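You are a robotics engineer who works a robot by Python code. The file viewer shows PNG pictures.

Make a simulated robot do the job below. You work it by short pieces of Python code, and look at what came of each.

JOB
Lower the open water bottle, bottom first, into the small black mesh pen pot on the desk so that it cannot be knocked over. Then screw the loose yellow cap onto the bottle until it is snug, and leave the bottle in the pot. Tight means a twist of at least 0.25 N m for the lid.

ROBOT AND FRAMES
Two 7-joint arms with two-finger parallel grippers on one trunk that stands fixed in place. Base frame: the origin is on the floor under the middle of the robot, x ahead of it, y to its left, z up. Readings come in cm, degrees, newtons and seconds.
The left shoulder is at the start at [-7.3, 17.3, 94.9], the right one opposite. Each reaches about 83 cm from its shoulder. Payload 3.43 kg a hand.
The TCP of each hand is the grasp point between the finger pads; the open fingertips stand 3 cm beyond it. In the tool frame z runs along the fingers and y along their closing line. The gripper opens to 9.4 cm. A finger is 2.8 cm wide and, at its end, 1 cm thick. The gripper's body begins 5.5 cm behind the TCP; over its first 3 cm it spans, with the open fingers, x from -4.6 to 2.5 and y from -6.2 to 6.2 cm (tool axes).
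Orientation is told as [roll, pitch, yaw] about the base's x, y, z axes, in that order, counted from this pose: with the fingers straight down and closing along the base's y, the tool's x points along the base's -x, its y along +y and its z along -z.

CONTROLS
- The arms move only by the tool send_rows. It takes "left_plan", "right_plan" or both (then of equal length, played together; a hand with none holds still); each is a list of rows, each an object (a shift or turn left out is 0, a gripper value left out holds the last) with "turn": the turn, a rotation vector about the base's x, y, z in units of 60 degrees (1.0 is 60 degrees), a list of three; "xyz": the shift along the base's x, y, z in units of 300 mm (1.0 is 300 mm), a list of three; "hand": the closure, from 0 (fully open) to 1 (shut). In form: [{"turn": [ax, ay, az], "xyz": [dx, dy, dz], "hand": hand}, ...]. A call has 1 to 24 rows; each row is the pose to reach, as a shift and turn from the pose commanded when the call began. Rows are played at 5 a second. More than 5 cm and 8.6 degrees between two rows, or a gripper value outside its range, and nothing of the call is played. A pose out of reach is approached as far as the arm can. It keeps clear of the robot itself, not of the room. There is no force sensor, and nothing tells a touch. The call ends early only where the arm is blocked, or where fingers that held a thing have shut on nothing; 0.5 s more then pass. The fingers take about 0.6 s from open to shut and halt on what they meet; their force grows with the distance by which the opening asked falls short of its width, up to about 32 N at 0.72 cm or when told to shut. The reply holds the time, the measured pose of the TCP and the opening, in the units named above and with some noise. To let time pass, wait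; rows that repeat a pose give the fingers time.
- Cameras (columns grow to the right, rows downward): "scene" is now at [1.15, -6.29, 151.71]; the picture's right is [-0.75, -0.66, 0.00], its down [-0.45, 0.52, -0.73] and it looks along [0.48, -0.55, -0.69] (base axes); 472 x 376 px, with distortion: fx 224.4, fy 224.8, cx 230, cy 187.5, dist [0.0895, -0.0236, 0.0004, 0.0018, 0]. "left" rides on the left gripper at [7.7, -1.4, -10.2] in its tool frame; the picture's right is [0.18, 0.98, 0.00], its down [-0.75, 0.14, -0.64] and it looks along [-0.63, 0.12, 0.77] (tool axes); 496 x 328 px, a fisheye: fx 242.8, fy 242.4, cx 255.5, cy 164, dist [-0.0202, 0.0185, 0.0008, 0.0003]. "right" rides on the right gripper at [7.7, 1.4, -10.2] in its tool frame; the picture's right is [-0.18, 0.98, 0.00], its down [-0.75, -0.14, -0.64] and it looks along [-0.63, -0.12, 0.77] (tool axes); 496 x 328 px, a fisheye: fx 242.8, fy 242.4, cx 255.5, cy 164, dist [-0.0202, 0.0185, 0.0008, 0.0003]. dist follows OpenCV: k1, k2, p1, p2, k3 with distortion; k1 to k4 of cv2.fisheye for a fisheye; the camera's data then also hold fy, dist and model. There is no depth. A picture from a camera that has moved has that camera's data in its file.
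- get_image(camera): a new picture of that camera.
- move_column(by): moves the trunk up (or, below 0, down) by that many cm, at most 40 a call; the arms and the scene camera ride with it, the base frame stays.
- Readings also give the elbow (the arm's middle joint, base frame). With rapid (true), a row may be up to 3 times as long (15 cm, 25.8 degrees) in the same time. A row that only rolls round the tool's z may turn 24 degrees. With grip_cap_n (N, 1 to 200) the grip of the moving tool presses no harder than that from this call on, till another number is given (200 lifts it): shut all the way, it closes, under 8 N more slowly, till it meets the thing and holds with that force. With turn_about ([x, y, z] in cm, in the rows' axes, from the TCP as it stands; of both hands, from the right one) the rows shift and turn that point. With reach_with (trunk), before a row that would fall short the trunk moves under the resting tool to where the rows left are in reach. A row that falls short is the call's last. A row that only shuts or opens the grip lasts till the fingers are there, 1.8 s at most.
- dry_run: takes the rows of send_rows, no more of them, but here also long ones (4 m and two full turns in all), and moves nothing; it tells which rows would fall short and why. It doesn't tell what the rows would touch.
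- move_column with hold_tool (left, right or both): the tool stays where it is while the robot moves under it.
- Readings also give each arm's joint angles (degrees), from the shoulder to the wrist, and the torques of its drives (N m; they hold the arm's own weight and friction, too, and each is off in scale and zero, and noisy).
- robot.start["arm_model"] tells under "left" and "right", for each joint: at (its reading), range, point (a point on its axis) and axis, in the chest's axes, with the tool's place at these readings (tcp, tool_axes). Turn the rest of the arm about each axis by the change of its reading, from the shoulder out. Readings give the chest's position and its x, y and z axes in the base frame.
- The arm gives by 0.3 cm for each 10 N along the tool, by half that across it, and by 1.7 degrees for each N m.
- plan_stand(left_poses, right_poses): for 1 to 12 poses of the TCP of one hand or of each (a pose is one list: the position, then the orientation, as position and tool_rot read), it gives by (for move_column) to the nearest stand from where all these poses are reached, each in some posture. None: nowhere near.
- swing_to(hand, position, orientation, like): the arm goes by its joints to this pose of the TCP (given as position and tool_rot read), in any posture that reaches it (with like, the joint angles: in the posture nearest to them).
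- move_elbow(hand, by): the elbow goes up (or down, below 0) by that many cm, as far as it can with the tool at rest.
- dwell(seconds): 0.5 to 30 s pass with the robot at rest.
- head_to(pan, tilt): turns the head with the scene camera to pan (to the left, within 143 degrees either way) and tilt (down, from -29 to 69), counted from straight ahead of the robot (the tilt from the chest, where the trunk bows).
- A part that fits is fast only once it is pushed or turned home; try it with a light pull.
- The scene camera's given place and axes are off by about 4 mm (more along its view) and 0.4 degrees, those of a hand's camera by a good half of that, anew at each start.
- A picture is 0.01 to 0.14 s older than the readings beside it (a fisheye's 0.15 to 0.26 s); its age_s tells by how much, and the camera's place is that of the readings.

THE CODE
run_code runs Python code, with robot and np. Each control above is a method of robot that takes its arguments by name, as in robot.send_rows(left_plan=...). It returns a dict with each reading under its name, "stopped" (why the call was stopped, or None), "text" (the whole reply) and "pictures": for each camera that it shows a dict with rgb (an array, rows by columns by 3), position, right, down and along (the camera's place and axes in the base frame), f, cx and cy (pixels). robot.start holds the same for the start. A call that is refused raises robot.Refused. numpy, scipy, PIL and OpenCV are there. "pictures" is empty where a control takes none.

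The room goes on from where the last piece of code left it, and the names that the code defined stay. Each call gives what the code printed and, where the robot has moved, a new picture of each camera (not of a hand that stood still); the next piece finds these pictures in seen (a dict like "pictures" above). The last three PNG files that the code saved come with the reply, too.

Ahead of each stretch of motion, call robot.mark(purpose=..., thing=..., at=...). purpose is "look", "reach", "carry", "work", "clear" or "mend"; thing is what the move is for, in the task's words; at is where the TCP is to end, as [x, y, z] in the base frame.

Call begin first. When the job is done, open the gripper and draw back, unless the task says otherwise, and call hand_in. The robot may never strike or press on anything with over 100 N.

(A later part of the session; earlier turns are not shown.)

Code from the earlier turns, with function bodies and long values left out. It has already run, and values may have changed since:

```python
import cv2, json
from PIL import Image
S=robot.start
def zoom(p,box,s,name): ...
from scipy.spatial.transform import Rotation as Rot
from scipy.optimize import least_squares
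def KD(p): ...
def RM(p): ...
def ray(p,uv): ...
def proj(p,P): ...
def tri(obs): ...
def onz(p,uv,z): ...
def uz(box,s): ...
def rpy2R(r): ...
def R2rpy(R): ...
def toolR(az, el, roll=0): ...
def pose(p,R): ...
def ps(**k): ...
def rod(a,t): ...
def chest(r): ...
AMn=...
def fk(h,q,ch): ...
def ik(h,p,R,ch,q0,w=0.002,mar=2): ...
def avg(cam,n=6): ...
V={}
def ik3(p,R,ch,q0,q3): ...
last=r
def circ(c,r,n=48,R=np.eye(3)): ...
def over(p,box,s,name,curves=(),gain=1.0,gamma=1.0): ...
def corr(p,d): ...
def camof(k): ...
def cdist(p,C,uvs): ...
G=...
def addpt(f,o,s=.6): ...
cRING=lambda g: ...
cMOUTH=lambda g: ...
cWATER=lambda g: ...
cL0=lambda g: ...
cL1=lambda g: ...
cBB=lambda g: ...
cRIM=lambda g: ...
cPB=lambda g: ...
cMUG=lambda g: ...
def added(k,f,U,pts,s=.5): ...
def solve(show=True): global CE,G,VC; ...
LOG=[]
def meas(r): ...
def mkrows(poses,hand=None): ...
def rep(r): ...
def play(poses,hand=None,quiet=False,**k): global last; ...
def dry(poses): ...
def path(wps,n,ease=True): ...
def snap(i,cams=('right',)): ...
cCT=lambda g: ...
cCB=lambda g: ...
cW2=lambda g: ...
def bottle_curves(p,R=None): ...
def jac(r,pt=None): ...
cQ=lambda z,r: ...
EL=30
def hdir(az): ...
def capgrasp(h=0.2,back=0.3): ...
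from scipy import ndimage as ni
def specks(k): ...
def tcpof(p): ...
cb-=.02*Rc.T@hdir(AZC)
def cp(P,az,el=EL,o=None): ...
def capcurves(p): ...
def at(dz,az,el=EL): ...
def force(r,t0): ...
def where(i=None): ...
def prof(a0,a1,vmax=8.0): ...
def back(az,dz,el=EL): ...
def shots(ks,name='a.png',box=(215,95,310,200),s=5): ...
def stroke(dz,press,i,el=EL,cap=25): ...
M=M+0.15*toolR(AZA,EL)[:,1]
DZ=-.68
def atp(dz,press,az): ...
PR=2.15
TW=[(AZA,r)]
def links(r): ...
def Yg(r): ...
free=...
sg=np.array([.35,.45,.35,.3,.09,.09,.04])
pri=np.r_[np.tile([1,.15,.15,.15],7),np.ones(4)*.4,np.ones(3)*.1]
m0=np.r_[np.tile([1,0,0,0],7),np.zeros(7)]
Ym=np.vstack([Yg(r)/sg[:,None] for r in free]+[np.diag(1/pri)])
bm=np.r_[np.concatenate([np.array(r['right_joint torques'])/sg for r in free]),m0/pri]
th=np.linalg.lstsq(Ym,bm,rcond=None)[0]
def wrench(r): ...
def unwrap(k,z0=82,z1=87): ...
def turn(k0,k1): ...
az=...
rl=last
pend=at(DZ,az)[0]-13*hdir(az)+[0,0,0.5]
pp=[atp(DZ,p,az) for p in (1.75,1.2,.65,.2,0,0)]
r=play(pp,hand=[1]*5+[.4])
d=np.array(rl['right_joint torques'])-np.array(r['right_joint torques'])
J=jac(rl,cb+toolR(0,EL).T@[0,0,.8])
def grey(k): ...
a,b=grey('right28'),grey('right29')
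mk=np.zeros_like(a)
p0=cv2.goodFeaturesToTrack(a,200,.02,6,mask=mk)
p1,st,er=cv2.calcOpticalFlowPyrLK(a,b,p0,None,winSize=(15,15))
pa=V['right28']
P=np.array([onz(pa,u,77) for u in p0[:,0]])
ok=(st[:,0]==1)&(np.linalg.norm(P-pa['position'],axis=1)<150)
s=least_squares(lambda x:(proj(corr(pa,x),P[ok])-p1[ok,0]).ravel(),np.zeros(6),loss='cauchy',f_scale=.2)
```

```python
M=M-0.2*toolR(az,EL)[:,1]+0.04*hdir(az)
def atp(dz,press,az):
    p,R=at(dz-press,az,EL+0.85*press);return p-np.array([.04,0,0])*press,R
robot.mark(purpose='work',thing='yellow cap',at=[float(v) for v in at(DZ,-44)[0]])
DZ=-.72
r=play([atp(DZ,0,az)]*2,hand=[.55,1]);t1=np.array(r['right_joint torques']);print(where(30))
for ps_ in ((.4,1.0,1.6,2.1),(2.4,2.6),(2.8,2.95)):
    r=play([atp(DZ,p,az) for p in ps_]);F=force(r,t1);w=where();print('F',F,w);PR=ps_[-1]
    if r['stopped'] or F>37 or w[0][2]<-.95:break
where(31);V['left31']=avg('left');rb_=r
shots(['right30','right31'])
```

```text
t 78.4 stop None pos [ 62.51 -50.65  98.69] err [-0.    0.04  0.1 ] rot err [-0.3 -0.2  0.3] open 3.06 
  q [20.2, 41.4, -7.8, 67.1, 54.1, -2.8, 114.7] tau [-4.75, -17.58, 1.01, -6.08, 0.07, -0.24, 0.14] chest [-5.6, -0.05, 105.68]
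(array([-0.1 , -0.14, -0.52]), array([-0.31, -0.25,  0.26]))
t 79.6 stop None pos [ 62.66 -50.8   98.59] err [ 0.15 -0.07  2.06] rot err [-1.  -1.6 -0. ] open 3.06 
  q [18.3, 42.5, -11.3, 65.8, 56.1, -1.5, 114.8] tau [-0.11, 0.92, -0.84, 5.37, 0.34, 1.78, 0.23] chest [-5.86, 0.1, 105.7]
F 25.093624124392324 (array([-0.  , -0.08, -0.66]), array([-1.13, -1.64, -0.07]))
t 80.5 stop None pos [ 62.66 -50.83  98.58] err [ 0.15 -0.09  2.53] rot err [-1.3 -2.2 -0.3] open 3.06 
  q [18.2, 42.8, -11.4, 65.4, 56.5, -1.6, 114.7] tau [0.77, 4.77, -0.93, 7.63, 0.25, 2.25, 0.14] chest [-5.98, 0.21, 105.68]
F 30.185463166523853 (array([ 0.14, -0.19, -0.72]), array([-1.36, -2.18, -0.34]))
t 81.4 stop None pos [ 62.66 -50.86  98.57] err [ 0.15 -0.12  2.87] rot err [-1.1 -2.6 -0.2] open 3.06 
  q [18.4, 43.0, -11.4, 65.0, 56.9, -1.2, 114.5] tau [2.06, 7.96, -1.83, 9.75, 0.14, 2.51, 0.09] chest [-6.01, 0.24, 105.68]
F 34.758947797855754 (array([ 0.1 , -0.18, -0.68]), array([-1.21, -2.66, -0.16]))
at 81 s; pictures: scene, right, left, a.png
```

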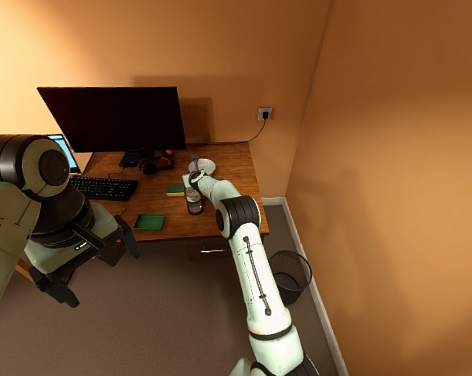

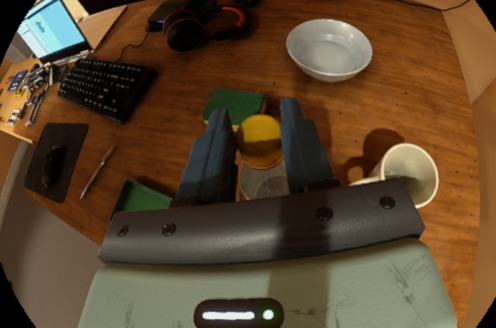

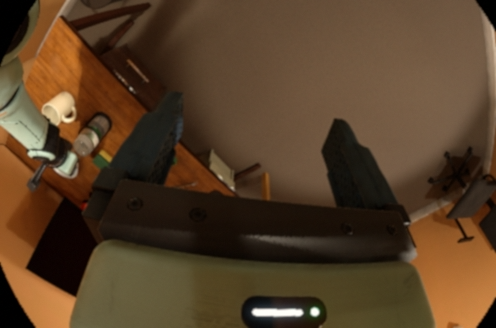

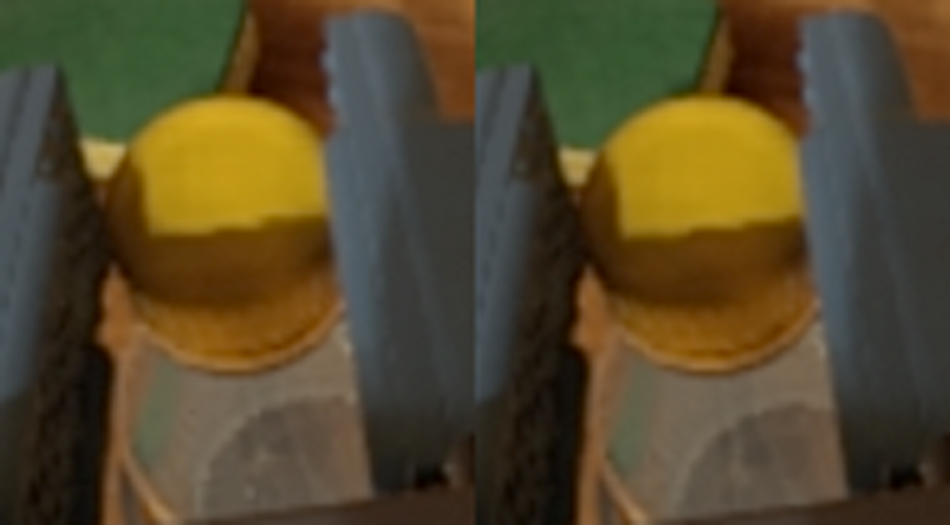

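```python
PR=3.15
for k,ds in enumerate(((1.5,3,4),(2,4.5,7,9),(2,4.5,7,9))):
    r=play([atp(DZ,PR,az-d) for d in ds]);az-=ds[-1];TW.append((az,r));w=where(32+k);print(az,wrench(r),w);V[f'left{32+k}']=avg('left');print(turn('left31',f'left{32+k}'))
    if r['stopped'] or w[0][2]<-1.0:break
ks=[i for i in range(31,35) if f'right{i}' in V]
shots([f'right{i}' for i in ks],s=4)
shots([f'left{i}' for i in ks],'b.png',(65,105,120,160),7)
```

```text
t 82.4 stop None pos [ 62.82 -50.67  98.35] err [ 0.26 -0.02  2.84] rot err [-1.4 -2.5  0.3] open 3.06 
  q [13.1, 44.2, -19.2, 65.3, 60.5, -2.6, 117.7] tau [2.76, 7.19, -0.88, 10.81, 0.25, 2.42, 0.21] chest [-6.02, 0.22, 105.67]
-28 (array([ -2.22,   0.49, -36.  ,  -0.08,   0.05,  -0.39]), 0.3) (array([ 0.14, -0.18, -0.85]), array([-1.49, -2.65,  0.29]))
(2, np.float64(0.99))
t 83.5 stop None pos [ 62.85 -50.62  97.92] err [ 0.17 -0.16  2.41] rot err [-1.4 -2.2  0.3] open 3.06 
  q [-5.3, 55.7, -55.8, 63.5, 71.5, 5.0, 138.4] tau [0.95, 3.57, 3.4, 7.88, -0.13, 3.94, 0.29] chest [-6.0, 0.23, 105.67]
-37 (array([ -1.36,   0.83, -32.76,   0.07,   0.01,  -0.33]), 0.39) (array([ 0.1 , -0.09, -1.35]), array([-1.57, -2.27,  0.3 ]))
(1, np.float64(0.98))
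at 84 s; pictures: scene, right, a.png, b.png
```

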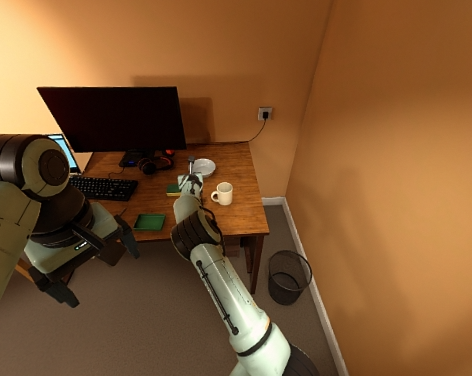

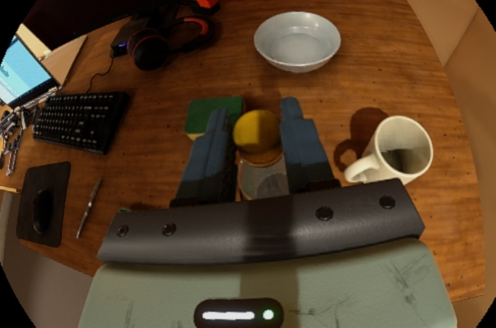

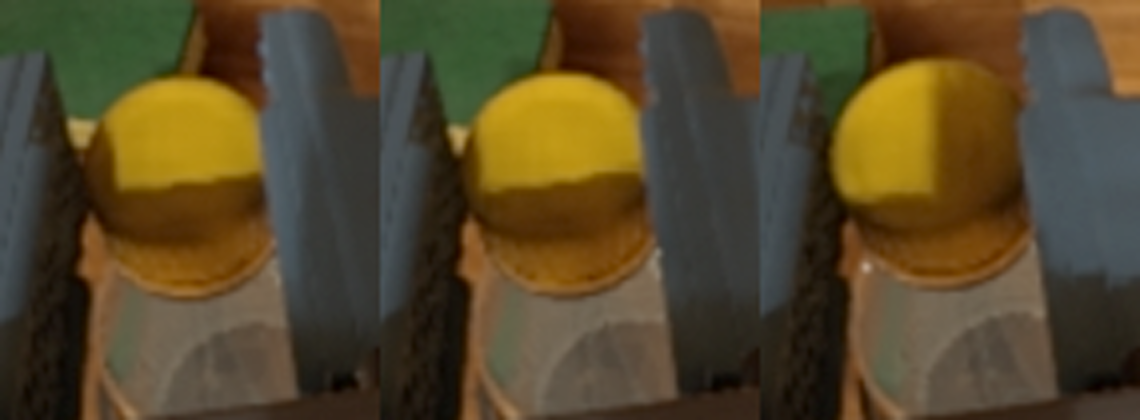

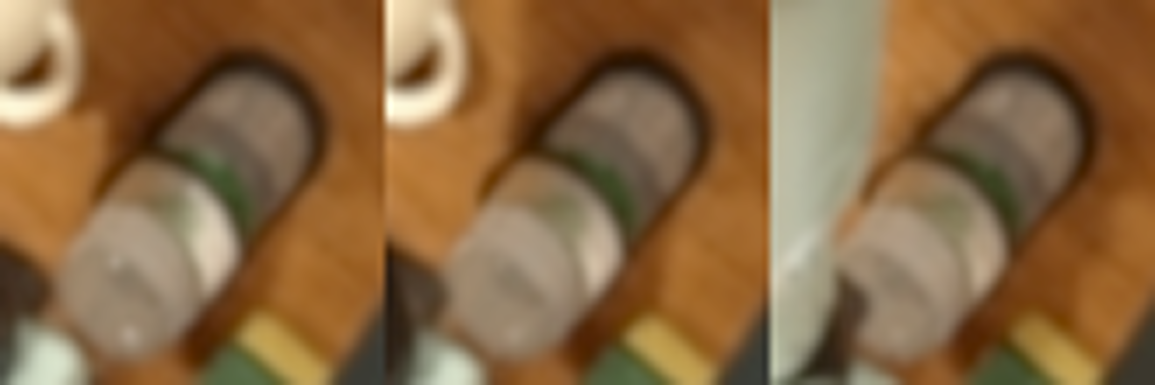

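```python
def capfit(k):
    p=corr(V[k],CE['right']);Tp,TR=tcpof(V[k]);Q=TR@toolR(0,EL).T;b0=Tp+TR@cb
    im=V[k]['rgb'].astype(np.float32);y=(np.minimum(im[...,0],im[...,1]*1.5)-2.2*im[...,2])/(im.sum(2)+30)
    return p,Q,b0
def knurl(k,dz=0):
    p,Q,b0=capfit(k);an=np.radians(180+np.arange(-70,70,.25));zs=np.arange(1.3,-.7,-.02)+dz
    P=np.stack(np.broadcast_arrays(1.56*np.cos(an)[None],1.56*np.sin(an)[None],zs[:,None]),-1)@Q.T+b0;uv=proj(p,P.reshape(-1,3)).reshape(len(zs),-1,2).astype(np.float32)
    u=cv2.remap(V[k]['rgb'].astype(np.float32),uv[...,0],uv[...,1],cv2.INTER_LANCZOS4)
    g=u[...,0]+u[...,1];h=g/ni.gaussian_filter(g,(3,20))-1
    return np.hstack([np.clip(u*1.7,0,255),np.repeat(np.clip(128+1500*h,0,255)[...,None],3,2)]).astype(np.uint8)
Image.fromarray(np.vstack([knurl(f'right{i}',{32:.2,33:.65}.get(i,0)) for i in (23,24,25,26,27,28,30,31,32,33)])).save('a.png')
```

```text
at 84 s; pictures: a.png
```

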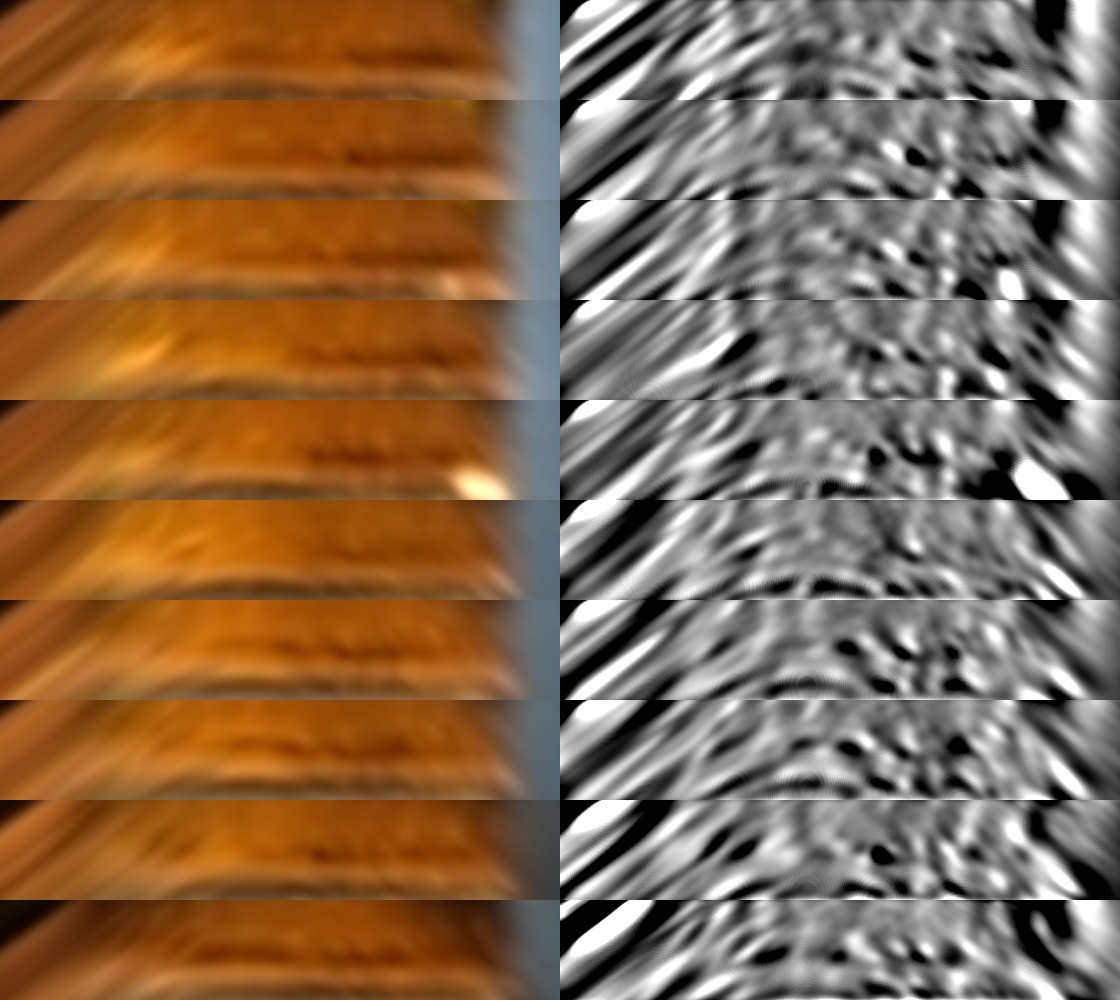

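```python
robot.mark(purpose='mend',thing='yellow cap',at=[float(v) for v in at(DZ,8)[0]])
pp=[atp(-1.35,p,az) for p in (2.0,1.3,.6,.1,0)];pr=prof(az,8)
pp+=[at(-1.35+.65*min(1,(i+1)/4),a) for i,a in enumerate(pr)]
print(dry(pp+[atp(-.7,2.4,a) for a in (8,0,-10,-18)]))
r=play(pp,hand=[1]*4+[.5]*(len(pp)-4));az=8;print(where(35));V['left35']=avg('left')
shots(['right16','right22','right35'])
shots(['left12','left22','left35'],'b.png',(65,105,120,160),8)
print(turn('left22','left35'))
```

```text
every row is in reach
t 86.5 stop None pos [ 62.38 -51.57  98.53] err [-0.01  0.   -0.08] rot err [-0.1  0.1 -0.2] open 4.76 
  q [40.8, 50.6, 17.3, 44.8, 32.4, 33.8, 104.0] tau [-4.24, -19.55, 3.67, -6.44, 0.58, -0.19, 0.03] chest [-5.6, -0.03, 105.8]
(array([ 0.05,  0.05, -0.64]), array([ 0.02,  0.05, -0.09]))
(10, np.float64(0.92))
at 87 s; pictures: scene, right, left, a.png, b.png
```

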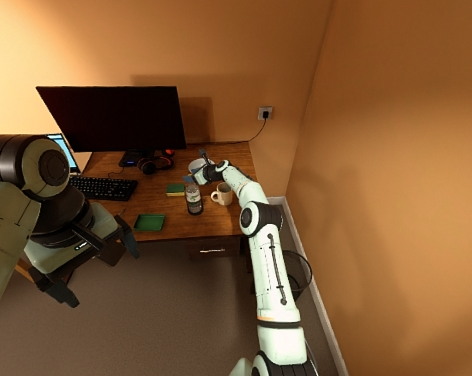

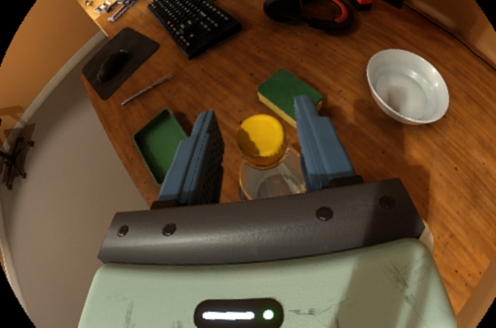

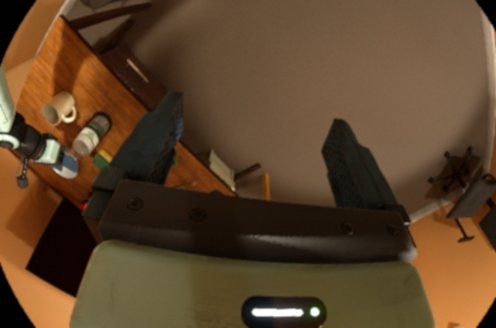

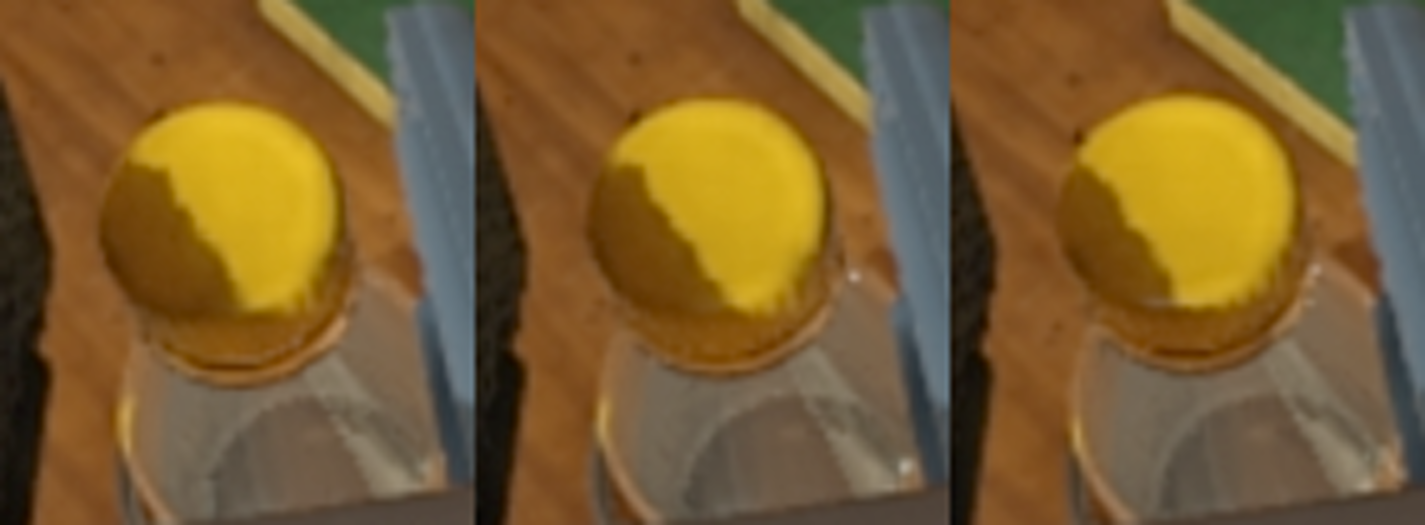

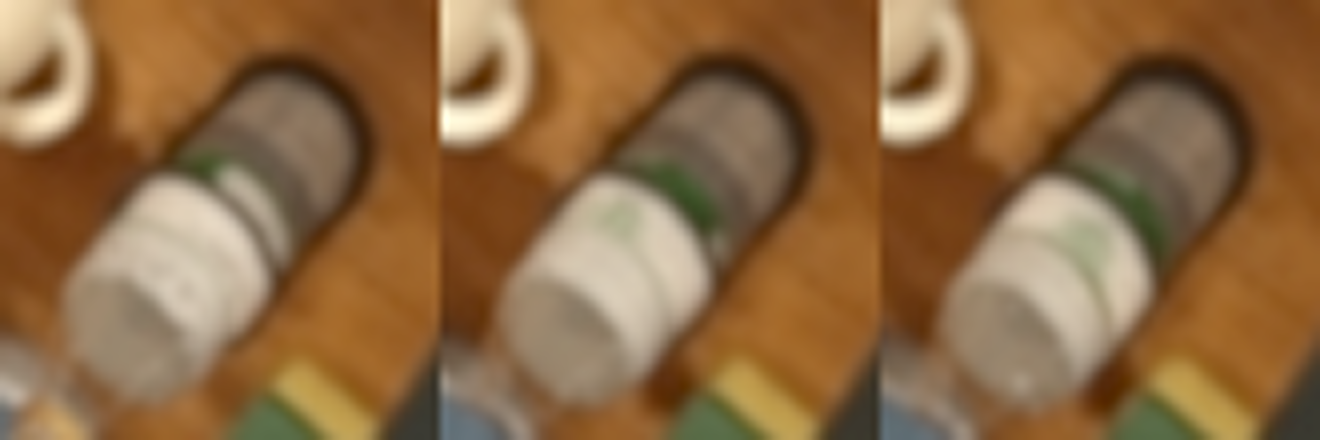

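```python
M=M+0.09*toolR(az,EL)[:,1];DZ=-.65;PR=2.33
robot.mark(purpose='work',thing='yellow cap',at=[float(v) for v in at(DZ,-12)[0]])
t1=np.array(last['right_joint torques'])
r=play([atp(DZ,p,az) for p in (0,0,.4,1.0,1.6,2.1,PR)],hand=[.5]+[1]*6);print('F',force(r,t1),wrench(r),where(36));V['left36']=avg('left')
for k in range(4):
    if r['stopped']:break
    r=play([atp(DZ,PR+.04*(k+1),az-d) for d in (1.7,3.6,5)]);az-=5;TW.append((az,r));w=where(37+k);print(az,wrench(r),w);V[f'left{37+k}']=avg('left');print(turn('left36',f'left{37+k}'))
    if w[0][2]<-1.0:break
ks=[i for i in range(36,41) if f'right{i}' in V]
shots([f'right{i}' for i in ks],box=(225,100,300,190),s=4)
shots([f'left{i}' for i in ks],'b.png',(72,107,116,157),7)
```

```text
t 88.5 stop None pos [ 62.35 -51.6   98.53] err [-0.06  0.05  2.15] rot err [ 0.  -2.4 -0.3] open 3.04 
  q [40.8, 51.2, 17.3, 44.1, 32.8, 33.6, 103.6] tau [1.44, 1.21, -4.46, 5.37, -2.74, 1.15, 0.05] chest [-5.77, 0.29, 105.84]
F 30.378299211339986 (array([ -0.07,   0.57, -30.03,  -0.15,   0.12,  -0.13]), 0.36) (array([-0.06,  0.02, -0.7 ]), array([ 0.01, -2.39, -0.31]))
t 89.5 stop None pos [ 62.25 -51.46  98.55] err [-0.15  0.06  2.21] rot err [-0.1 -2.5  0.2] open 3.04 
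  q [40.6, 48.5, 17.4, 50.4, 34.0, 26.3, 104.7] tau [1.05, 0.85, -4.7, 5.91, -2.1, 0.95, 0.15] chest [-5.8, 0.31, 105.82]
3 (array([  0.08,   1.52, -29.92,  -0.29,   0.14,  -0.59]), 0.34) (array([-0.06, -0.02, -0.78]), array([-0.17, -2.59,  0.22]))
(0, np.float64(0.99))
t 90.4 stop None pos [ 62.45 -51.27  98.61] err [0.06 0.11 2.31] rot err [-0.3 -2.3  0.3] open 3.04 
  q [39.3, 46.3, 16.2, 55.4, 34.8, 19.1, 107.2] tau [1.39, 2.29, -4.54, 5.85, -1.6, 1.23, 0.14] chest [-5.81, 0.31, 105.82]
-2 (array([  0.51,   0.65, -30.67,  -0.18,   0.16,  -0.4 ]), 0.32) (array([ 0.05, -0.08, -0.68]), array([-0.31, -2.41,  0.13]))
(1, np.float64(0.97))
t 91.4 stop None pos [ 62.5  -51.17  98.42] err [0.1  0.08 2.16] rot err [-0.4 -2.3  0.3] open 3.04 
  q [37.1, 44.7, 13.8, 58.9, 35.5, 13.1, 110.7] tau [1.33, 1.47, -4.09, 6.42, -1.01, 1.28, 0.17] chest [-5.8, 0.3, 105.82]
-7 (array([ -0.64,   1.35, -29.7 ,  -0.31,   0.11,  -0.69]), 0.31) (array([ 0.05,  0.03, -0.7 ]), array([-0.38, -2.33,  0.4 ]))
(4, np.float64(0.95))
t 92.7 stop None pos [ 62.48 -51.19  98.44] err [ 0.05 -0.07  2.22] rot err [-0.6 -2.1  0.1] open 3.04 
  q [33.5, 43.4, 9.3, 61.8, 36.4, 7.4, 115.4] tau [1.27, 1.37, -3.66, 5.86, -0.54, 1.43, 0.13] chest [-5.8, 0.32, 105.82]
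-12 (array([ -0.28,   0.52, -28.75,  -0.3 ,   0.11,  -0.63]), 0.31) (array([ 0.11,  0.01, -0.69]), array([-0.65, -2.27,  0.09]))
(3, np.float64(0.92))
at 93 s; pictures: scene, right, a.png, b.png
```

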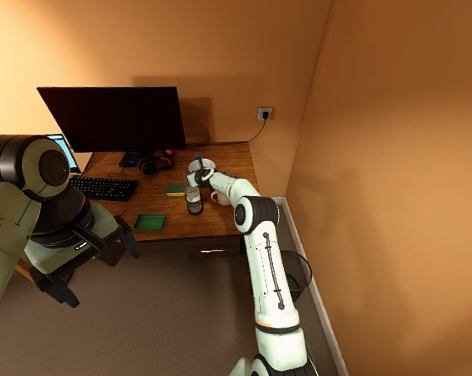

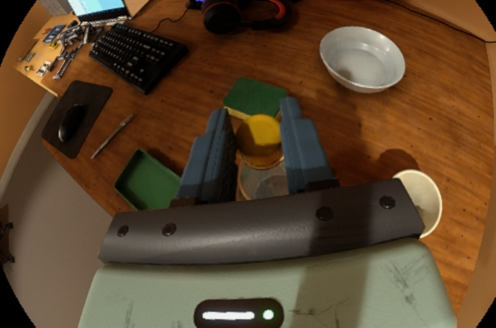

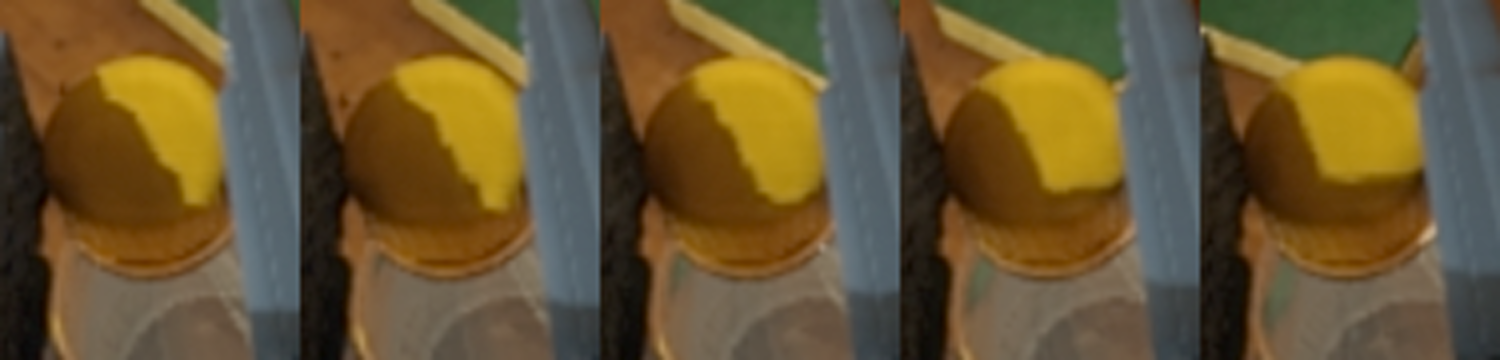

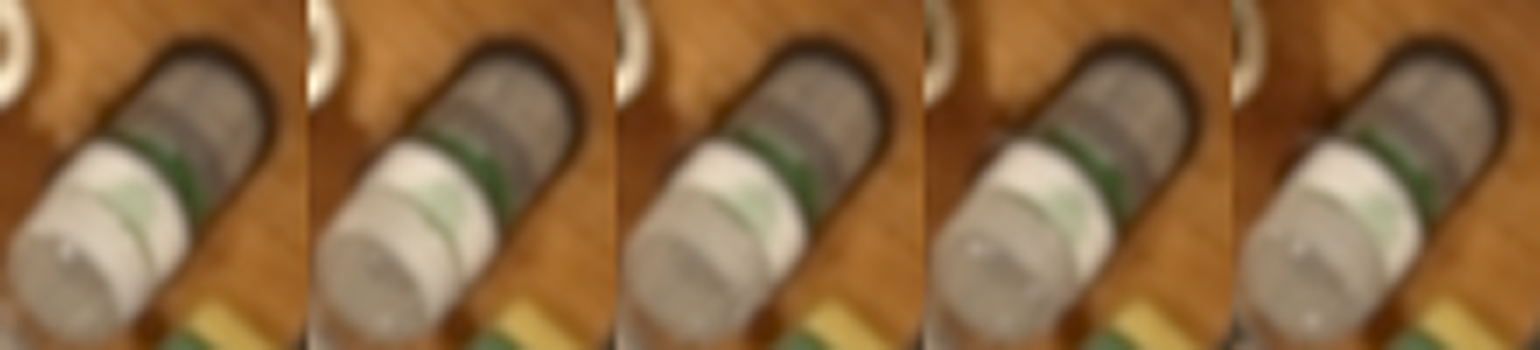

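```python
def give(r):
    P,Q,_=fk('right',r['right_joint angles'],chest(r));p,R=meas(r);u,_,v=np.linalg.svd(Q);Q=u@v
    e=Rot.from_matrix(R@Q.T).as_rotvec(degrees=True);f=R[:,2]*[1,1,0];f/=np.linalg.norm(f);B_=np.array([f,np.cross([0,0,1],f),[0,0,1]])
    return np.degrees(np.arctan2(f[1],f[0])),B_@(p-P),B_@e
for l in LOG:
    r=l[0]
    if r['clock']>33:
        a,dp,de=give(r);print(r['clock'],'az',round(a),'op',r['right_opening'],'F',-wrench(r)[0][2],dp.round(2),de.round(2),'J7',r['right_joint torques'][6])
ks=[12,16,18,20,22,23,24,25,26,27,28,31,32,33,35,36,37,38,39,40]
def unw2(k):
    u=unwrap(k,81.5,87.5).astype(float);g=np.log((u[...,1]+10)/(u[...,0]+10));return np.hstack([u,np.repeat(np.clip(128+900*(g+.08),0,255)[...,None],3,2)])[::2].astype(np.uint8)
im=np.hstack([np.vstack([unw2(f'left{i}') for i in ks[j:j+10]]) for j in (0,10)]);zoom(im,(0,0,im.shape[1],im.shape[0]),2.5,'a.png')
```

```text
33.7 az 6 op 3.06 F -0.26 [0.12 0.   0.09] [-0.01 -0.15  0.1 ] J7 0.14
35.5 az 6 op 3.06 F 0.25 [-0.05 -0.07 -0.09] [-0.06 -0.03  0.  ] J7 0.07
36.1 az 6 op 3.06 F 0.4 [ 0.04 -0.11 -0.07] [-0.05 -0.12 -0.01] J7 0.05
36.6 az 6 op 3.06 F 0.37 [-0.12 -0.16 -0.01] [ 0.04 -0.06 -0.  ] J7 0.07
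37.1 az 6 op 3.06 F 1.43 [ 0.07 -0.02 -0.02] [-0.2  -0.07  0.05] J7 0.06
37.6 az 6 op 3.06 F 3.37 [ 0.02 -0.04 -0.14] [-0.01  0.07 -0.02] J7 0.04
37.9 az 6 op 3.06 F 6.03 [ 0.03 -0.02 -0.19] [0.1  0.09 0.01] J7 0.05
40.2 az -28 op 3.06 F 4.62 [ 0.16 -0.    0.11] [-0.01  0.05  0.07] J7 0.1
42.1 az -64 op 3.06 F 6.06 [-0.08 -0.01  0.08] [ 0.02  0.13 -0.01] J7 0.09
45.5 az 12 op 4.55 F 0.18 [ 0.08  0.16 -0.13] [0.07 0.09 0.19] J7 0.08
49.4 az -67 op 3.06 F 6.96 [-0.04 -0.16  0.1 ] [-0.03  0.03  0.12] J7 0.22
52.8 az 12 op 4.53 F -0.05 [ 0.02  0.16 -0.03] [-0.09  0.12 -0.08] J7 0.06
56.8 az -68 op 3.05 F 5.98 [ 0.02 -0.04 -0.07] [-0.01  0.02 -0.11] J7 0.12
60.3 az 12 op 4.57 F -0.15 [-0.04  0.11 -0.08] [-0.07 -0.1  -0.1 ] J7 0.15
64.0 az -68 op 3.11 F 9.83 [-0.21  0.03 -0.06] [-0.12  0.14  0.01] J7 0.31
67.4 az 12 op 4.6 F 0.5 [0.02 0.02 0.06] [-0.02 -0.03  0.07] J7 0.06
68.1 az 12 op 3.06 F -0.04 [ 0.01 -0.09  0.  ] [0.07 0.01 0.15] J7 0.12
69.2 az 12 op 3.06 F 13.59 [-0.11 -0.29  0.04] [-0.05 -0.07 -0.26] J7 -0.02
70.0 az 12 op 3.06 F 22.94 [-0.06 -0.07 -0.09] [-0.05  0.08 -0.05] J7 -0.09
70.7 az 12 op 3.06 F 27.79 [-0.04 -0.04 -0.03] [-0.02  0.01  0.03] J7 -0.14
71.7 az 6 op 3.06 F 28.11 [ 0.05  0.06 -0.15] [-0.01  0.07  0.08] J7 0.09
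72.7 az 0 op 3.06 F 26.0 [-0.07  0.02 -0.22] [0.03 0.04 0.17] J7 0.17
73.7 az -6 op 3.06 F 25.2 [-0.04 -0.06 -0.03] [ 0.   -0.04  0.07] J7 0.33
74.8 az -15 op 3.06 F 24.66 [ 0.01 -0.05 -0.06] [-0.06 -0.11 -0.09] J7 0.3
75.9 az -24 op 3.06 F 25.52 [-0.08  0.05 -0.11] [ 0.02  0.1  -0.  ] J7 0.28
77.3 az -24 op 5.66 F -1.44 [ 0.02 -0.01  0.14] [ 0.06 -0.19  0.13] J7 0.08
78.4 az -24 op 3.06 F 0.24 [-0.16  0.18  0.01] [-0.02  0.05  0.18] J7 0.14
79.6 az -24 op 3.06 F 26.04 [ 0.04  0.02 -0.03] [0.07 0.05 0.06] J7 0.23
80.5 az -24 op 3.06 F 31.34 [ 0.07 -0.12 -0.04] [ 0.03  0.03 -0.09] J7 0.14
81.4 az -24 op 3.06 F 35.85 [ 0.03 -0.07 -0.04] [0.   0.03 0.01] J7 0.09
82.4 az -28 op 3.06 F 36.0 [ 0.12  0.09 -0.01] [0.07 0.12 0.08] J7 0.21
83.5 az -37 op 3.06 F 32.76 [ 0.09 -0.22 -0.05] [0.05 0.16 0.02] J7 0.29
86.5 az 8 op 4.76 F 0.03 [-0.05 -0.03  0.  ] [-0.03 -0.   -0.15] J7 0.03
88.5 az 8 op 3.04 F 30.03 [-0.09 -0.16 -0.1 ] [-0.01 -0.03 -0.  ] J7 0.05
89.5 az 3 op 3.04 F 29.92 [-0.16 -0.19 -0.05] [-0.12 -0.08 -0.04] J7 0.15
90.4 az -2 op 3.04 F 30.67 [-0.01 -0.12  0.01] [ 0.03 -0.02  0.07] J7 0.14
91.4 az -7 op 3.04 F 29.7 [-0.05 -0.12 -0.2 ] [-0.01 -0.11 -0.02] J7 0.17
92.7 az -12 op 3.04 F 28.75 [-0.08 -0.22 -0.13] [ 0.07 -0.03  0.03] J7 0.13
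at 93 s; pictures: a.png
```

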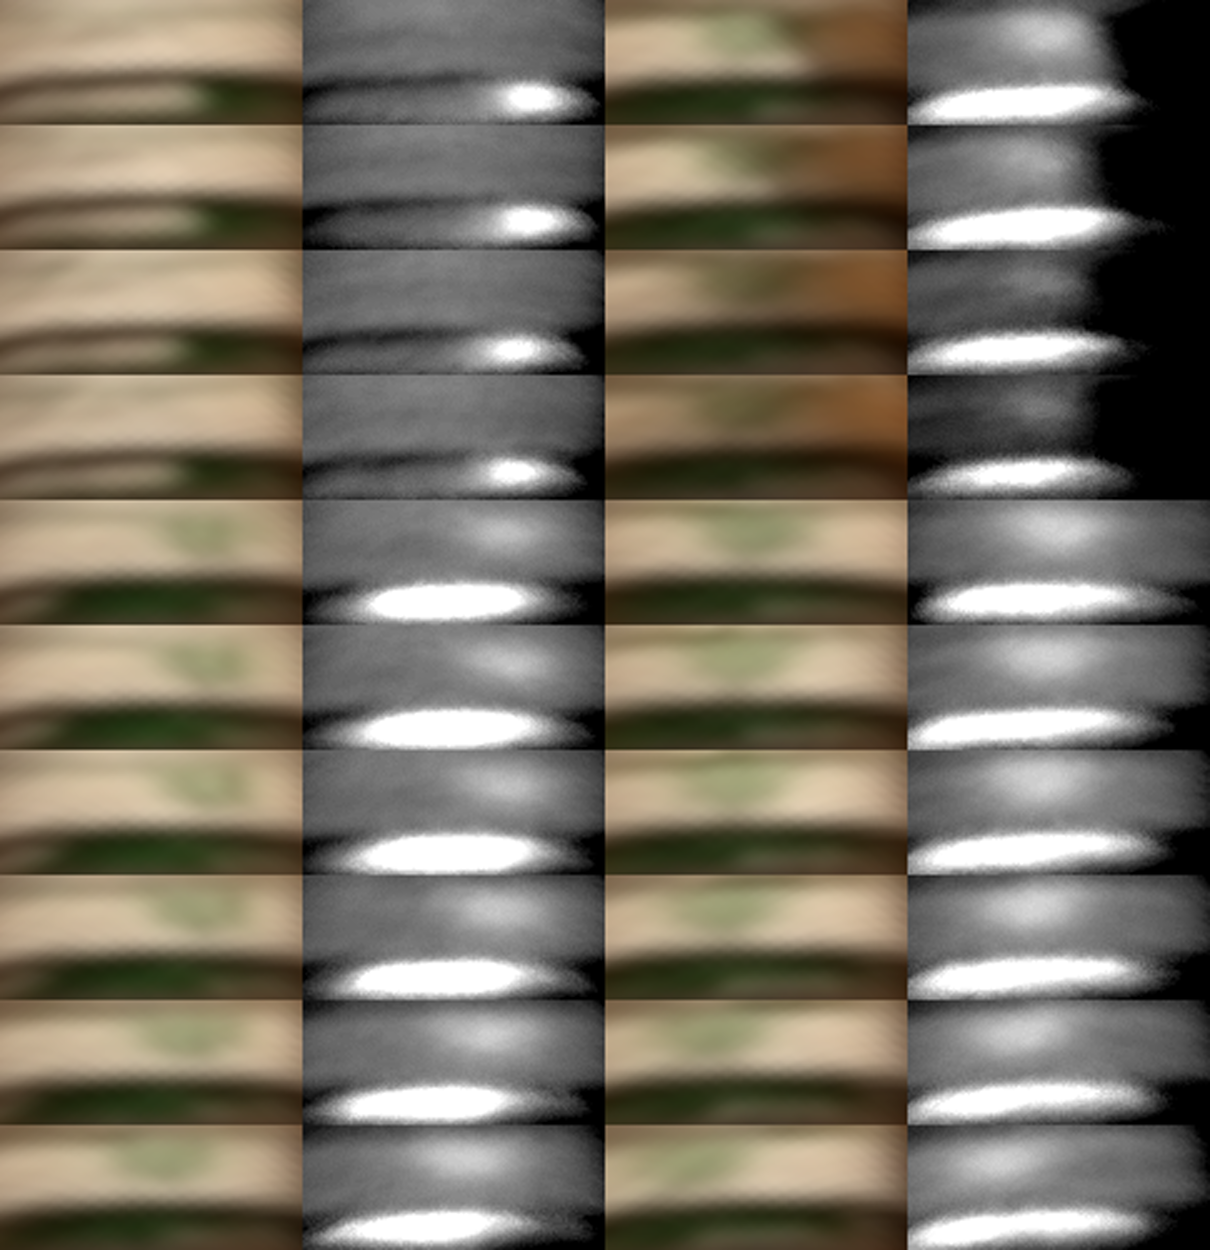

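```python
def logo(k):
    u=unwrap(k,85.3,87.3).astype(float);g=np.log((u[...,1]+10)/(u[...,0]+10)).mean(0)[5:100];w=np.maximum(g-(g.max()+np.median(g))/2,0);return round(float((w*np.arange(5,100)).sum()/w.sum()),1)
print([(i,logo(f'left{i}')) for i in (22,23,24,25,26,27,28,31,32,33,35,36,37,38,39,40)])
PR=3.02
r=play([atp(DZ,p,az) for p in (2.7,2.9,PR)]);print(wrench(r),where(41));V['left41']=avg('left');print(logo('left41'))
for k in range(4):
    if r['stopped']:break
    r=play([atp(DZ,PR,az-d) for d in (1,2,3)]);az-=3;TW.append((az,r));w=where(42+k);V[f'left{42+k}']=avg('left');print(az,wrench(r),w,logo(f'left{42+k}'))
    if w[0][2]<-1.25 or logo('left41')-logo(f'left{42+k}')>4:break
ks=[i for i in range(40,46) if f'right{i}' in V]
shots([f'right{i}' for i in ks],box=(228,100,293,190),s=4)
shots([f'left{i}' for i in ks],'b.png',(72,107,116,157),6)
```

```text
[(22, 78.9), (23, 80.1), (24, 78.7), (25, 76.3), (26, 72.7), (27, 64.2), (28, 54.1), (31, 47.5), (32, 49.9), (33, 51.3), (35, 58.9), (36, 55.2), (37, 52.7), (38, 51.4), (39, 47.8), (40, 39.9)]
t 93.5 stop None pos [ 62.6  -51.1   98.49] err [0.17 0.03 2.79] rot err [-0.7 -2.9 -0.1] open 3.04 
  q [34.1, 43.3, 10.4, 62.3, 36.5, 6.6, 114.8] tau [2.86, 6.62, -5.2, 8.68, -0.63, 2.26, 0.12] chest [-5.82, 0.34, 105.83]
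(array([ -0.54,  -0.07, -35.89,  -0.1 ,   0.09,  -0.27]), 0.33) (array([ 0.23,  0.04, -0.63]), array([-0.72, -2.87, -0.18]))
40.2
t 94.5 stop None pos [ 62.6  -50.98  98.53] err [0.15 0.07 2.83] rot err [-0.7 -2.8  0.3] open 3.04 
  q [31.2, 42.9, 6.6, 63.2, 37.3, 4.4, 117.9] tau [2.53, 5.52, -4.32, 9.15, -0.29, 2.24, 0.22] chest [-5.9, 0.14, 105.79]
-15 (array([ -1.64,   1.1 , -34.45,  -0.22,   0.1 ,  -0.67]), 0.34) (array([ 0.08,  0.01, -0.59]), array([-0.73, -2.85,  0.21])) 38.3
t 95.5 stop None pos [ 62.53 -50.89  98.59] err [0.06 0.09 2.89] rot err [-1.  -2.7  0.3] open 3.04 
  q [27.8, 42.5, 1.9, 64.2, 38.5, 2.1, 121.1] tau [2.44, 5.28, -3.94, 9.08, -0.05, 2.43, 0.17] chest [-5.9, 0.14, 105.79]
-18 (array([ -2.04,   0.84, -33.73,  -0.23,   0.12,  -0.63]), 0.35) (array([ 0.17, -0.01, -0.73]), array([-0.99, -2.7 ,  0.4 ])) 36.7
t 96.9 stop None pos [ 62.73 -50.78  98.57] err [0.24 0.12 2.87] rot err [-1.  -2.8  0.2] open 3.04 
  q [24.0, 42.4, -3.3, 65.1, 40.2, -0.1, 124.2] tau [2.95, 5.57, -3.61, 8.39, 0.05, 2.43, 0.12] chest [-5.89, 0.15, 105.79]
-21 (array([ -1.18,  -0.75, -33.62,  -0.23,   0.12,  -0.55]), 0.35) (array([ 0.27, -0.04, -0.78]), array([-1.07, -2.79,  0.24])) 33.2
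at 97 s; pictures: scene, right, a.png, b.png
```

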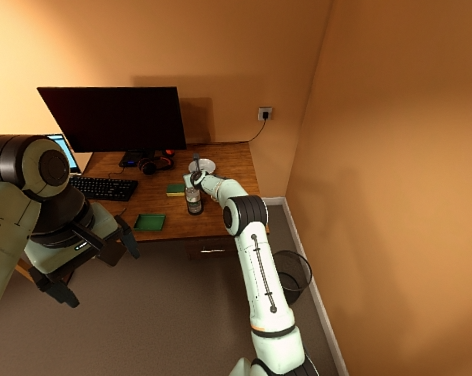

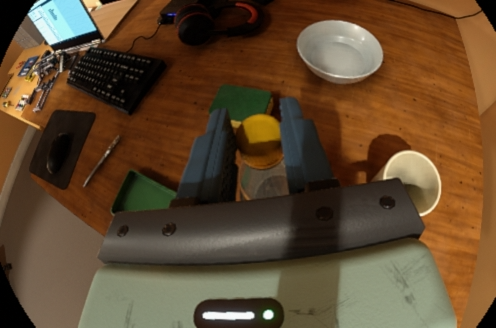

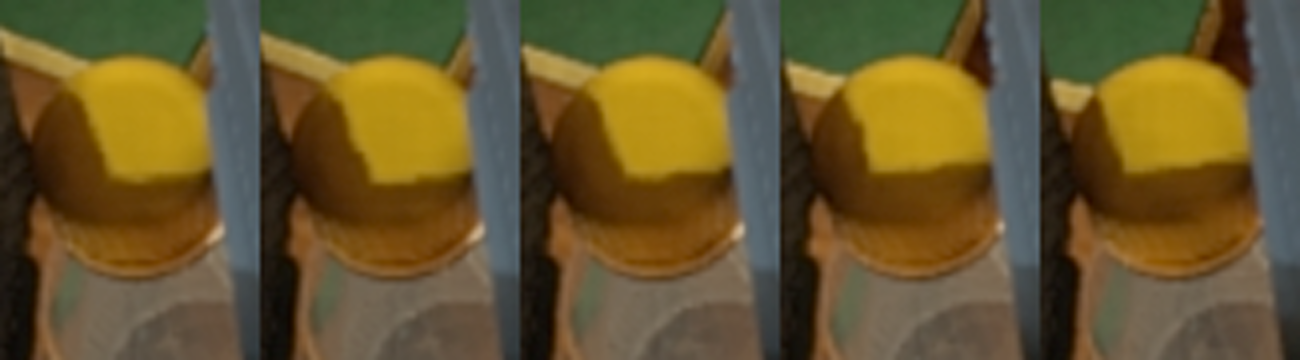

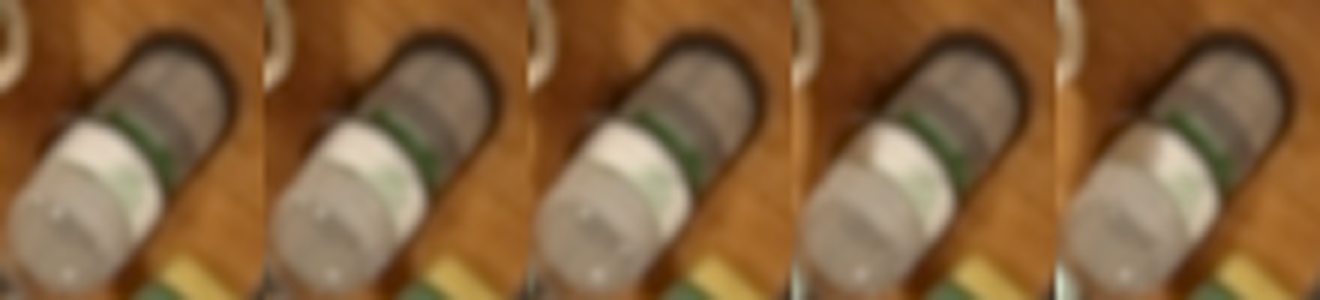

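```python
ch=chest(last);shL=ch[0]+ch[1]@AMn['left']['pt'][1];print(shL,last['left_joint angles'],last['left_position'])
E=[onz(VC['right9'],np.array(u)/3,G['zd']) for u in [(30,458),(345,633),(1360,871),(1480,873)]]+[onz(VC['right8'],np.array(u)/3,G['zd']) for u in [(20,590),(290,747),(1400,943)]]+[np.array([G['kx'],G['ky'],G['zd']])]
E=np.array(E)[:,:2];print(E);c=E.mean(0);u,s,v=np.linalg.svd(E-c);ed=v[0]*np.sign(v[0,0]);en=np.array([ed[1],-ed[0]]);print(ed,en,(E-c)@en)
ec=c;print('edge from left shoulder',(c-shL[:2])@en,'pot from edge',(M[:2]-c)@en,'pot from shoulder',np.linalg.norm(M[:2]-shL[:2]))
m=AMn['left'];print(np.linalg.norm(m['pt'][3]-m['pt'][1]),np.linalg.norm(m['pt'][5]-m['pt'][3]),np.linalg.norm(m['tcp']-m['pt'][5]))
Lp=np.array(last['left_position']);LR=rpy2R(last['left_tool_rot'])
def ldry(poses): return robot.dry_run(left_plan=[{'xyz':[float(a) for a in (np.array(p)-Lp)/30],'turn':[float(a) for a in Rot.from_matrix(R@LR.T).as_rotvec(degrees=True)/60]} for p,R in poses])['text']
dv=(M[:2]-shL[:2]);azL=np.degrees(np.arctan2(dv[1],dv[0]));print(azL)
for D in (76,78,79,80,81,82):
    p=np.r_[shL[:2]+D*hdir(-15)[:2],88];print(D,ldry([(p,toolR(-15,12,180))]))
```

```text
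[ -2.899  17.489 105.516] [-53.3, 25.6, -1.2, 60.0, -16.2, 107.1, 48.3] [28.83, -5.68, 126.77]
[[ 88.836  -3.523]
 [ 66.866 -24.922]
 [ 46.238 -45.694]
 [ 42.835 -49.152]
 [ 97.289   5.281]
 [ 66.623 -25.436]
 [ 36.005 -55.737]
 [ 27.603 -63.869]]
[0.71  0.704] [ 0.704 -0.71 ] [ 0.153 -0.134  0.078  0.136 -0.141  0.059 -0.002 -0.149]
edge from left shoulder 79.38157408252158 pot from edge 16.669229781067035 pot from shoulder 96.05672409284433
32.43469438733777 29.97428397810363 20.501458484702987
-45.853352185823454
76 every row is in reach
78 every row is in reach
79 every row is in reach
80 every row is in reach
81 every row is in reach
82 left hand would fall short: row 1 (row 1: the arm is stretched; short by 1.3 cm and 1.0 degrees; no clear posture reaches the last pose from here; with reach_with the robot looks for a place from which the rows are in reach)
at 97 s; pictures: scene
```

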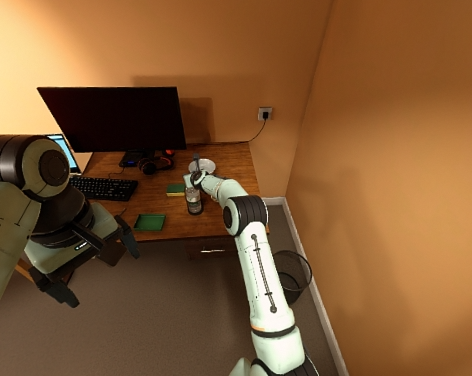

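```python
D=[l[0] for l in LOG if l[0]['clock']>33]
pre=[V['right2']['rd']]+[l[0] for l in LOG if l[0]['clock']<33 and abs(l[0]['right_opening']-6.49)>.005]
allr=[l[0] for l in LOG]
def kind(r):
    t=r['clock']
    if t<36.7 or r['right_opening']>4:return 'free'
    if any(abs(t-a)<.06 for a in (64.0,73.7,74.8,75.9,90.4,91.4,92.7,94.5,95.5,96.9,89.5,72.7)):return 'slide'
    if any(abs(t-a)<.06 for a in (40.2,42.1,49.4,56.8)):return 'run'
    if any(abs(t-a)<.06 for a in (71.7,82.4,83.5,93.5)):return 'part'
    return 'press'
RS=pre+D
def sgn(r):
    i=[k for k,a in enumerate(allr) if a['clock']==r['clock']]
    if not i or i[0]==0:return np.zeros(7)
    d=np.array(r['right_joint angles'])-np.array(allr[i[0]-1]['right_joint angles']);a0=give(allr[i[0]-1])[0];a1=give(r)[0]
    if r['clock']>40 and abs(a1-a0)>40: d[1]=5;d[3]=-5;d[[0,2,6]]*=.01
    return np.clip(d/1.0,-1,1)
SG=[sgn(r) for r in RS];YG=[Yg(r) for r in RS];JJ=[jac(r,cb+toolR(0,EL).T@[0,0,.8]).T for r in RS];KK=[kind(r) for r in RS];TT=[np.array(r['right_joint torques']) for r in RS]
n=len(RS);sg2=np.array([.3,.35,.2,.25,.08,.08,.04])
def fit(slat=1.5,sm=.25):
    def f(x):
        th_=x[:35];sc_=x[35:42];fr=x[42:49];lf_=x[49];off=x[50];kb=x[51];w=x[52:].reshape(n,6);o=[(th_-m0)/pri,sc_/.04,(fr-np.array([.3,.3,.2,.2,.05,.05,.02]))/np.array([.4,.4,.3,.3,.1,.1,.05]),[lf_/.03,off/.0015,kb/.1]]
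        for i in range(n):
            k=KK[i];ww=w[i].copy();a=np.radians(AZ_[i]);ww[3:]+=np.cross([np.cos(a)*off,np.sin(a)*off,0],ww[:3])
            t=YG[i]@th_+JJ[i]@ww;o.append((t*(1+sc_)+SG[i]*(fr+lf_*abs(t))-TT[i])/sg2)
            if k=='free':o.append(w[i]/.003)
            else:
                N=4.5-w[i,2];tz,st={'slide':(-kb*N,.03),'run':(-.04,.03),'part':(-.7*kb*N,.1),'press':(0,.06)}[k];q_=.4+.6*N/35
                o.append((w[i]-[0,0,0,0,0,tz])/[slat*q_,slat*q_,100,sm,sm,st])
        return np.concatenate(o)
    x0=np.r_[th,np.zeros(16),.01,np.concatenate([wrench(r)[0]*(k!='free') for r,k in zip(RS,KK)])]
    s=least_squares(f,x0,x_scale='jac',max_nfev=12);sd=np.sqrt(np.diag(np.linalg.inv(s.jac.T@s.jac)));print('chi2',2*s.cost,'dof',7*n,'kb',s.x[51],sd[51],'T at N=39.5:',s.x[51]*39.5,sd[51]*39.5,'\n scale',s.x[35:42],'fric',s.x[42:51]);return s
AZ_=[give(r)[0] for r in RS]
s=fit()
for r,k,w in zip(RS,KK,s.x[52:].reshape(n,6)):
    if k!='free':print(r['clock'],k,w.round(2))
```

```text
chi2 243.65505496503482 dof 343 kb 0.012172292321497814 0.0021327277781797646 T at N=39.5: 0.48080554669916364 0.0842427472381007 
 scale [-0.072 -0.014  0.053  0.009  0.043  0.014  0.004] fric [-0.026  0.285  0.16   0.259  0.     0.014 -0.003 -0.007  0.   ]
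37.1 press [-0.18 -0.44 -1.42 -0.02 -0.02 -0.01]
37.6 press [ 0.11 -0.22 -3.35 -0.03 -0.13 -0.01]
37.9 press [ 0.91 -0.17 -5.91 -0.03 -0.17 -0.02]
40.2 run [ 0.84 -0.   -5.1  -0.05 -0.1  -0.04]
42.1 run [ 0.2   0.08 -6.42 -0.02  0.01 -0.04]
49.4 run [-0.56 -0.18 -7.35 -0.08 -0.17 -0.05]
56.8 run [-0.44 -0.39 -6.41  0.18  0.04 -0.04]
64.0 slide [  1.13   0.68 -10.23   0.25  -0.07  -0.17]
68.1 press [ 0.35 -0.09 -0.   -0.    0.14 -0.01]
69.2 press [  0.05  -0.35 -13.54  -0.05  -0.23  -0.  ]
70.0 press [  0.95  -1.12 -22.98  -0.12  -0.29  -0.  ]
70.7 press [  0.75  -0.77 -27.7   -0.28   0.13  -0.01]
71.7 part [ -0.31  -0.37 -28.32  -0.11  -0.2   -0.27]
72.7 slide [ -0.64   0.27 -26.26  -0.1   -0.1   -0.37]
73.7 slide [ -0.55  -0.27 -25.74   0.08   0.1   -0.37]
74.8 slide [ -0.34  -0.36 -25.56   0.02  -0.03  -0.37]
75.9 slide [  0.25  -0.85 -26.55  -0.03  -0.13  -0.38]
78.4 press [-0.43 -0.14 -0.94  0.16  0.16  0.01]
79.6 press [  0.11  -0.25 -26.86   0.15  -0.1   -0.02]
80.5 press [  1.24  -0.42 -32.34   0.07  -0.04   0.  ]
81.4 press [  0.96  -1.07 -36.96   0.07   0.07   0.02]
82.4 part [ -1.14  -0.34 -36.8   -0.08  -0.    -0.35]
83.5 part [ -0.06  -0.42 -33.83   0.09   0.01  -0.33]
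88.5 press [ -0.22  -0.02 -29.98  -0.03  -0.02   0.  ]
89.5 slide [ -0.11   0.56 -29.91  -0.15   0.05  -0.42]
90.4 slide [  0.35   0.42 -30.69  -0.16   0.08  -0.42]
91.4 slide [  0.03   0.08 -29.96  -0.14   0.02  -0.42]
92.7 slide [  0.53  -0.69 -29.23  -0.17   0.02  -0.41]
93.5 part [ -0.5   -0.74 -35.92  -0.06   0.2   -0.28]
94.5 slide [ -0.99   0.01 -34.78  -0.11   0.01  -0.48]
95.5 slide [ -1.13  -0.33 -34.23  -0.13   0.06  -0.47]
96.9 slide [  0.28  -1.81 -34.32  -0.18   0.08  -0.47]
at 97 s; pictures: none, as the robot has not moved
```

```python
pend=at(DZ,az)[0]-15*hdir(az)+[0,0,1.0]
robot.mark(purpose='clear',thing='yellow cap',at=[float(v) for v in pend])
pp=[atp(DZ,p,az) for p in (2.6,2.0,1.35,.75,.25,0,0)]
r=play(pp,hand=[1]*6+[.2]);print(where(46))
if not r['stopped'] and r['right_opening']>6:
    play(path([(pend,toolR(az,24))],9),hand=0)
snap(47,('right','left','scene'))
over(V['right47'],(190,10,330,170),7,'a.png',gamma=.8)
zoom(np.hstack([V[k]['rgb'][140:245,120:275] for k in ('scene1','scene47')]),(0,0,310,105),5,'b.png')
over(corr(V['right47'],CE['right']),(0,0,496,328),3,'c.png',[cRIM(G),cPB(G),cMUG(G)],gamma=.8)
```

```text
t 99.4 stop None pos [ 62.45 -50.9   98.54] err [-0.04 -0.04 -0.12] rot err [ 0.1 -0.1  0.2] open 7.47 
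  q [23.9, 41.4, -3.3, 66.5, 40.8, -0.5, 123.8] tau [-4.53, -17.87, 2.3, -6.51, -0.17, -0.73, 0.04] chest [-5.6, -0.03, 105.79]
(array([-0.02, -0.16, -0.79]), array([ 0.06, -0.15, -0.  ]))
t 101.5 stop None pos [ 48.53 -45.49  99.47] err [ 0.04 -0.01 -0.19] rot err [ 0.1  0.2 -0.1] open 9.41 
  q [59.5, 22.2, 37.0, 113.3, 7.6, -30.3, 143.5] tau [-2.81, -13.83, 4.49, -4.81, -0.45, -0.92, 0.08] chest [-5.7, -0.11, 105.76]
at 101 s; pictures: scene, right, a.png, b.png, c.png
```

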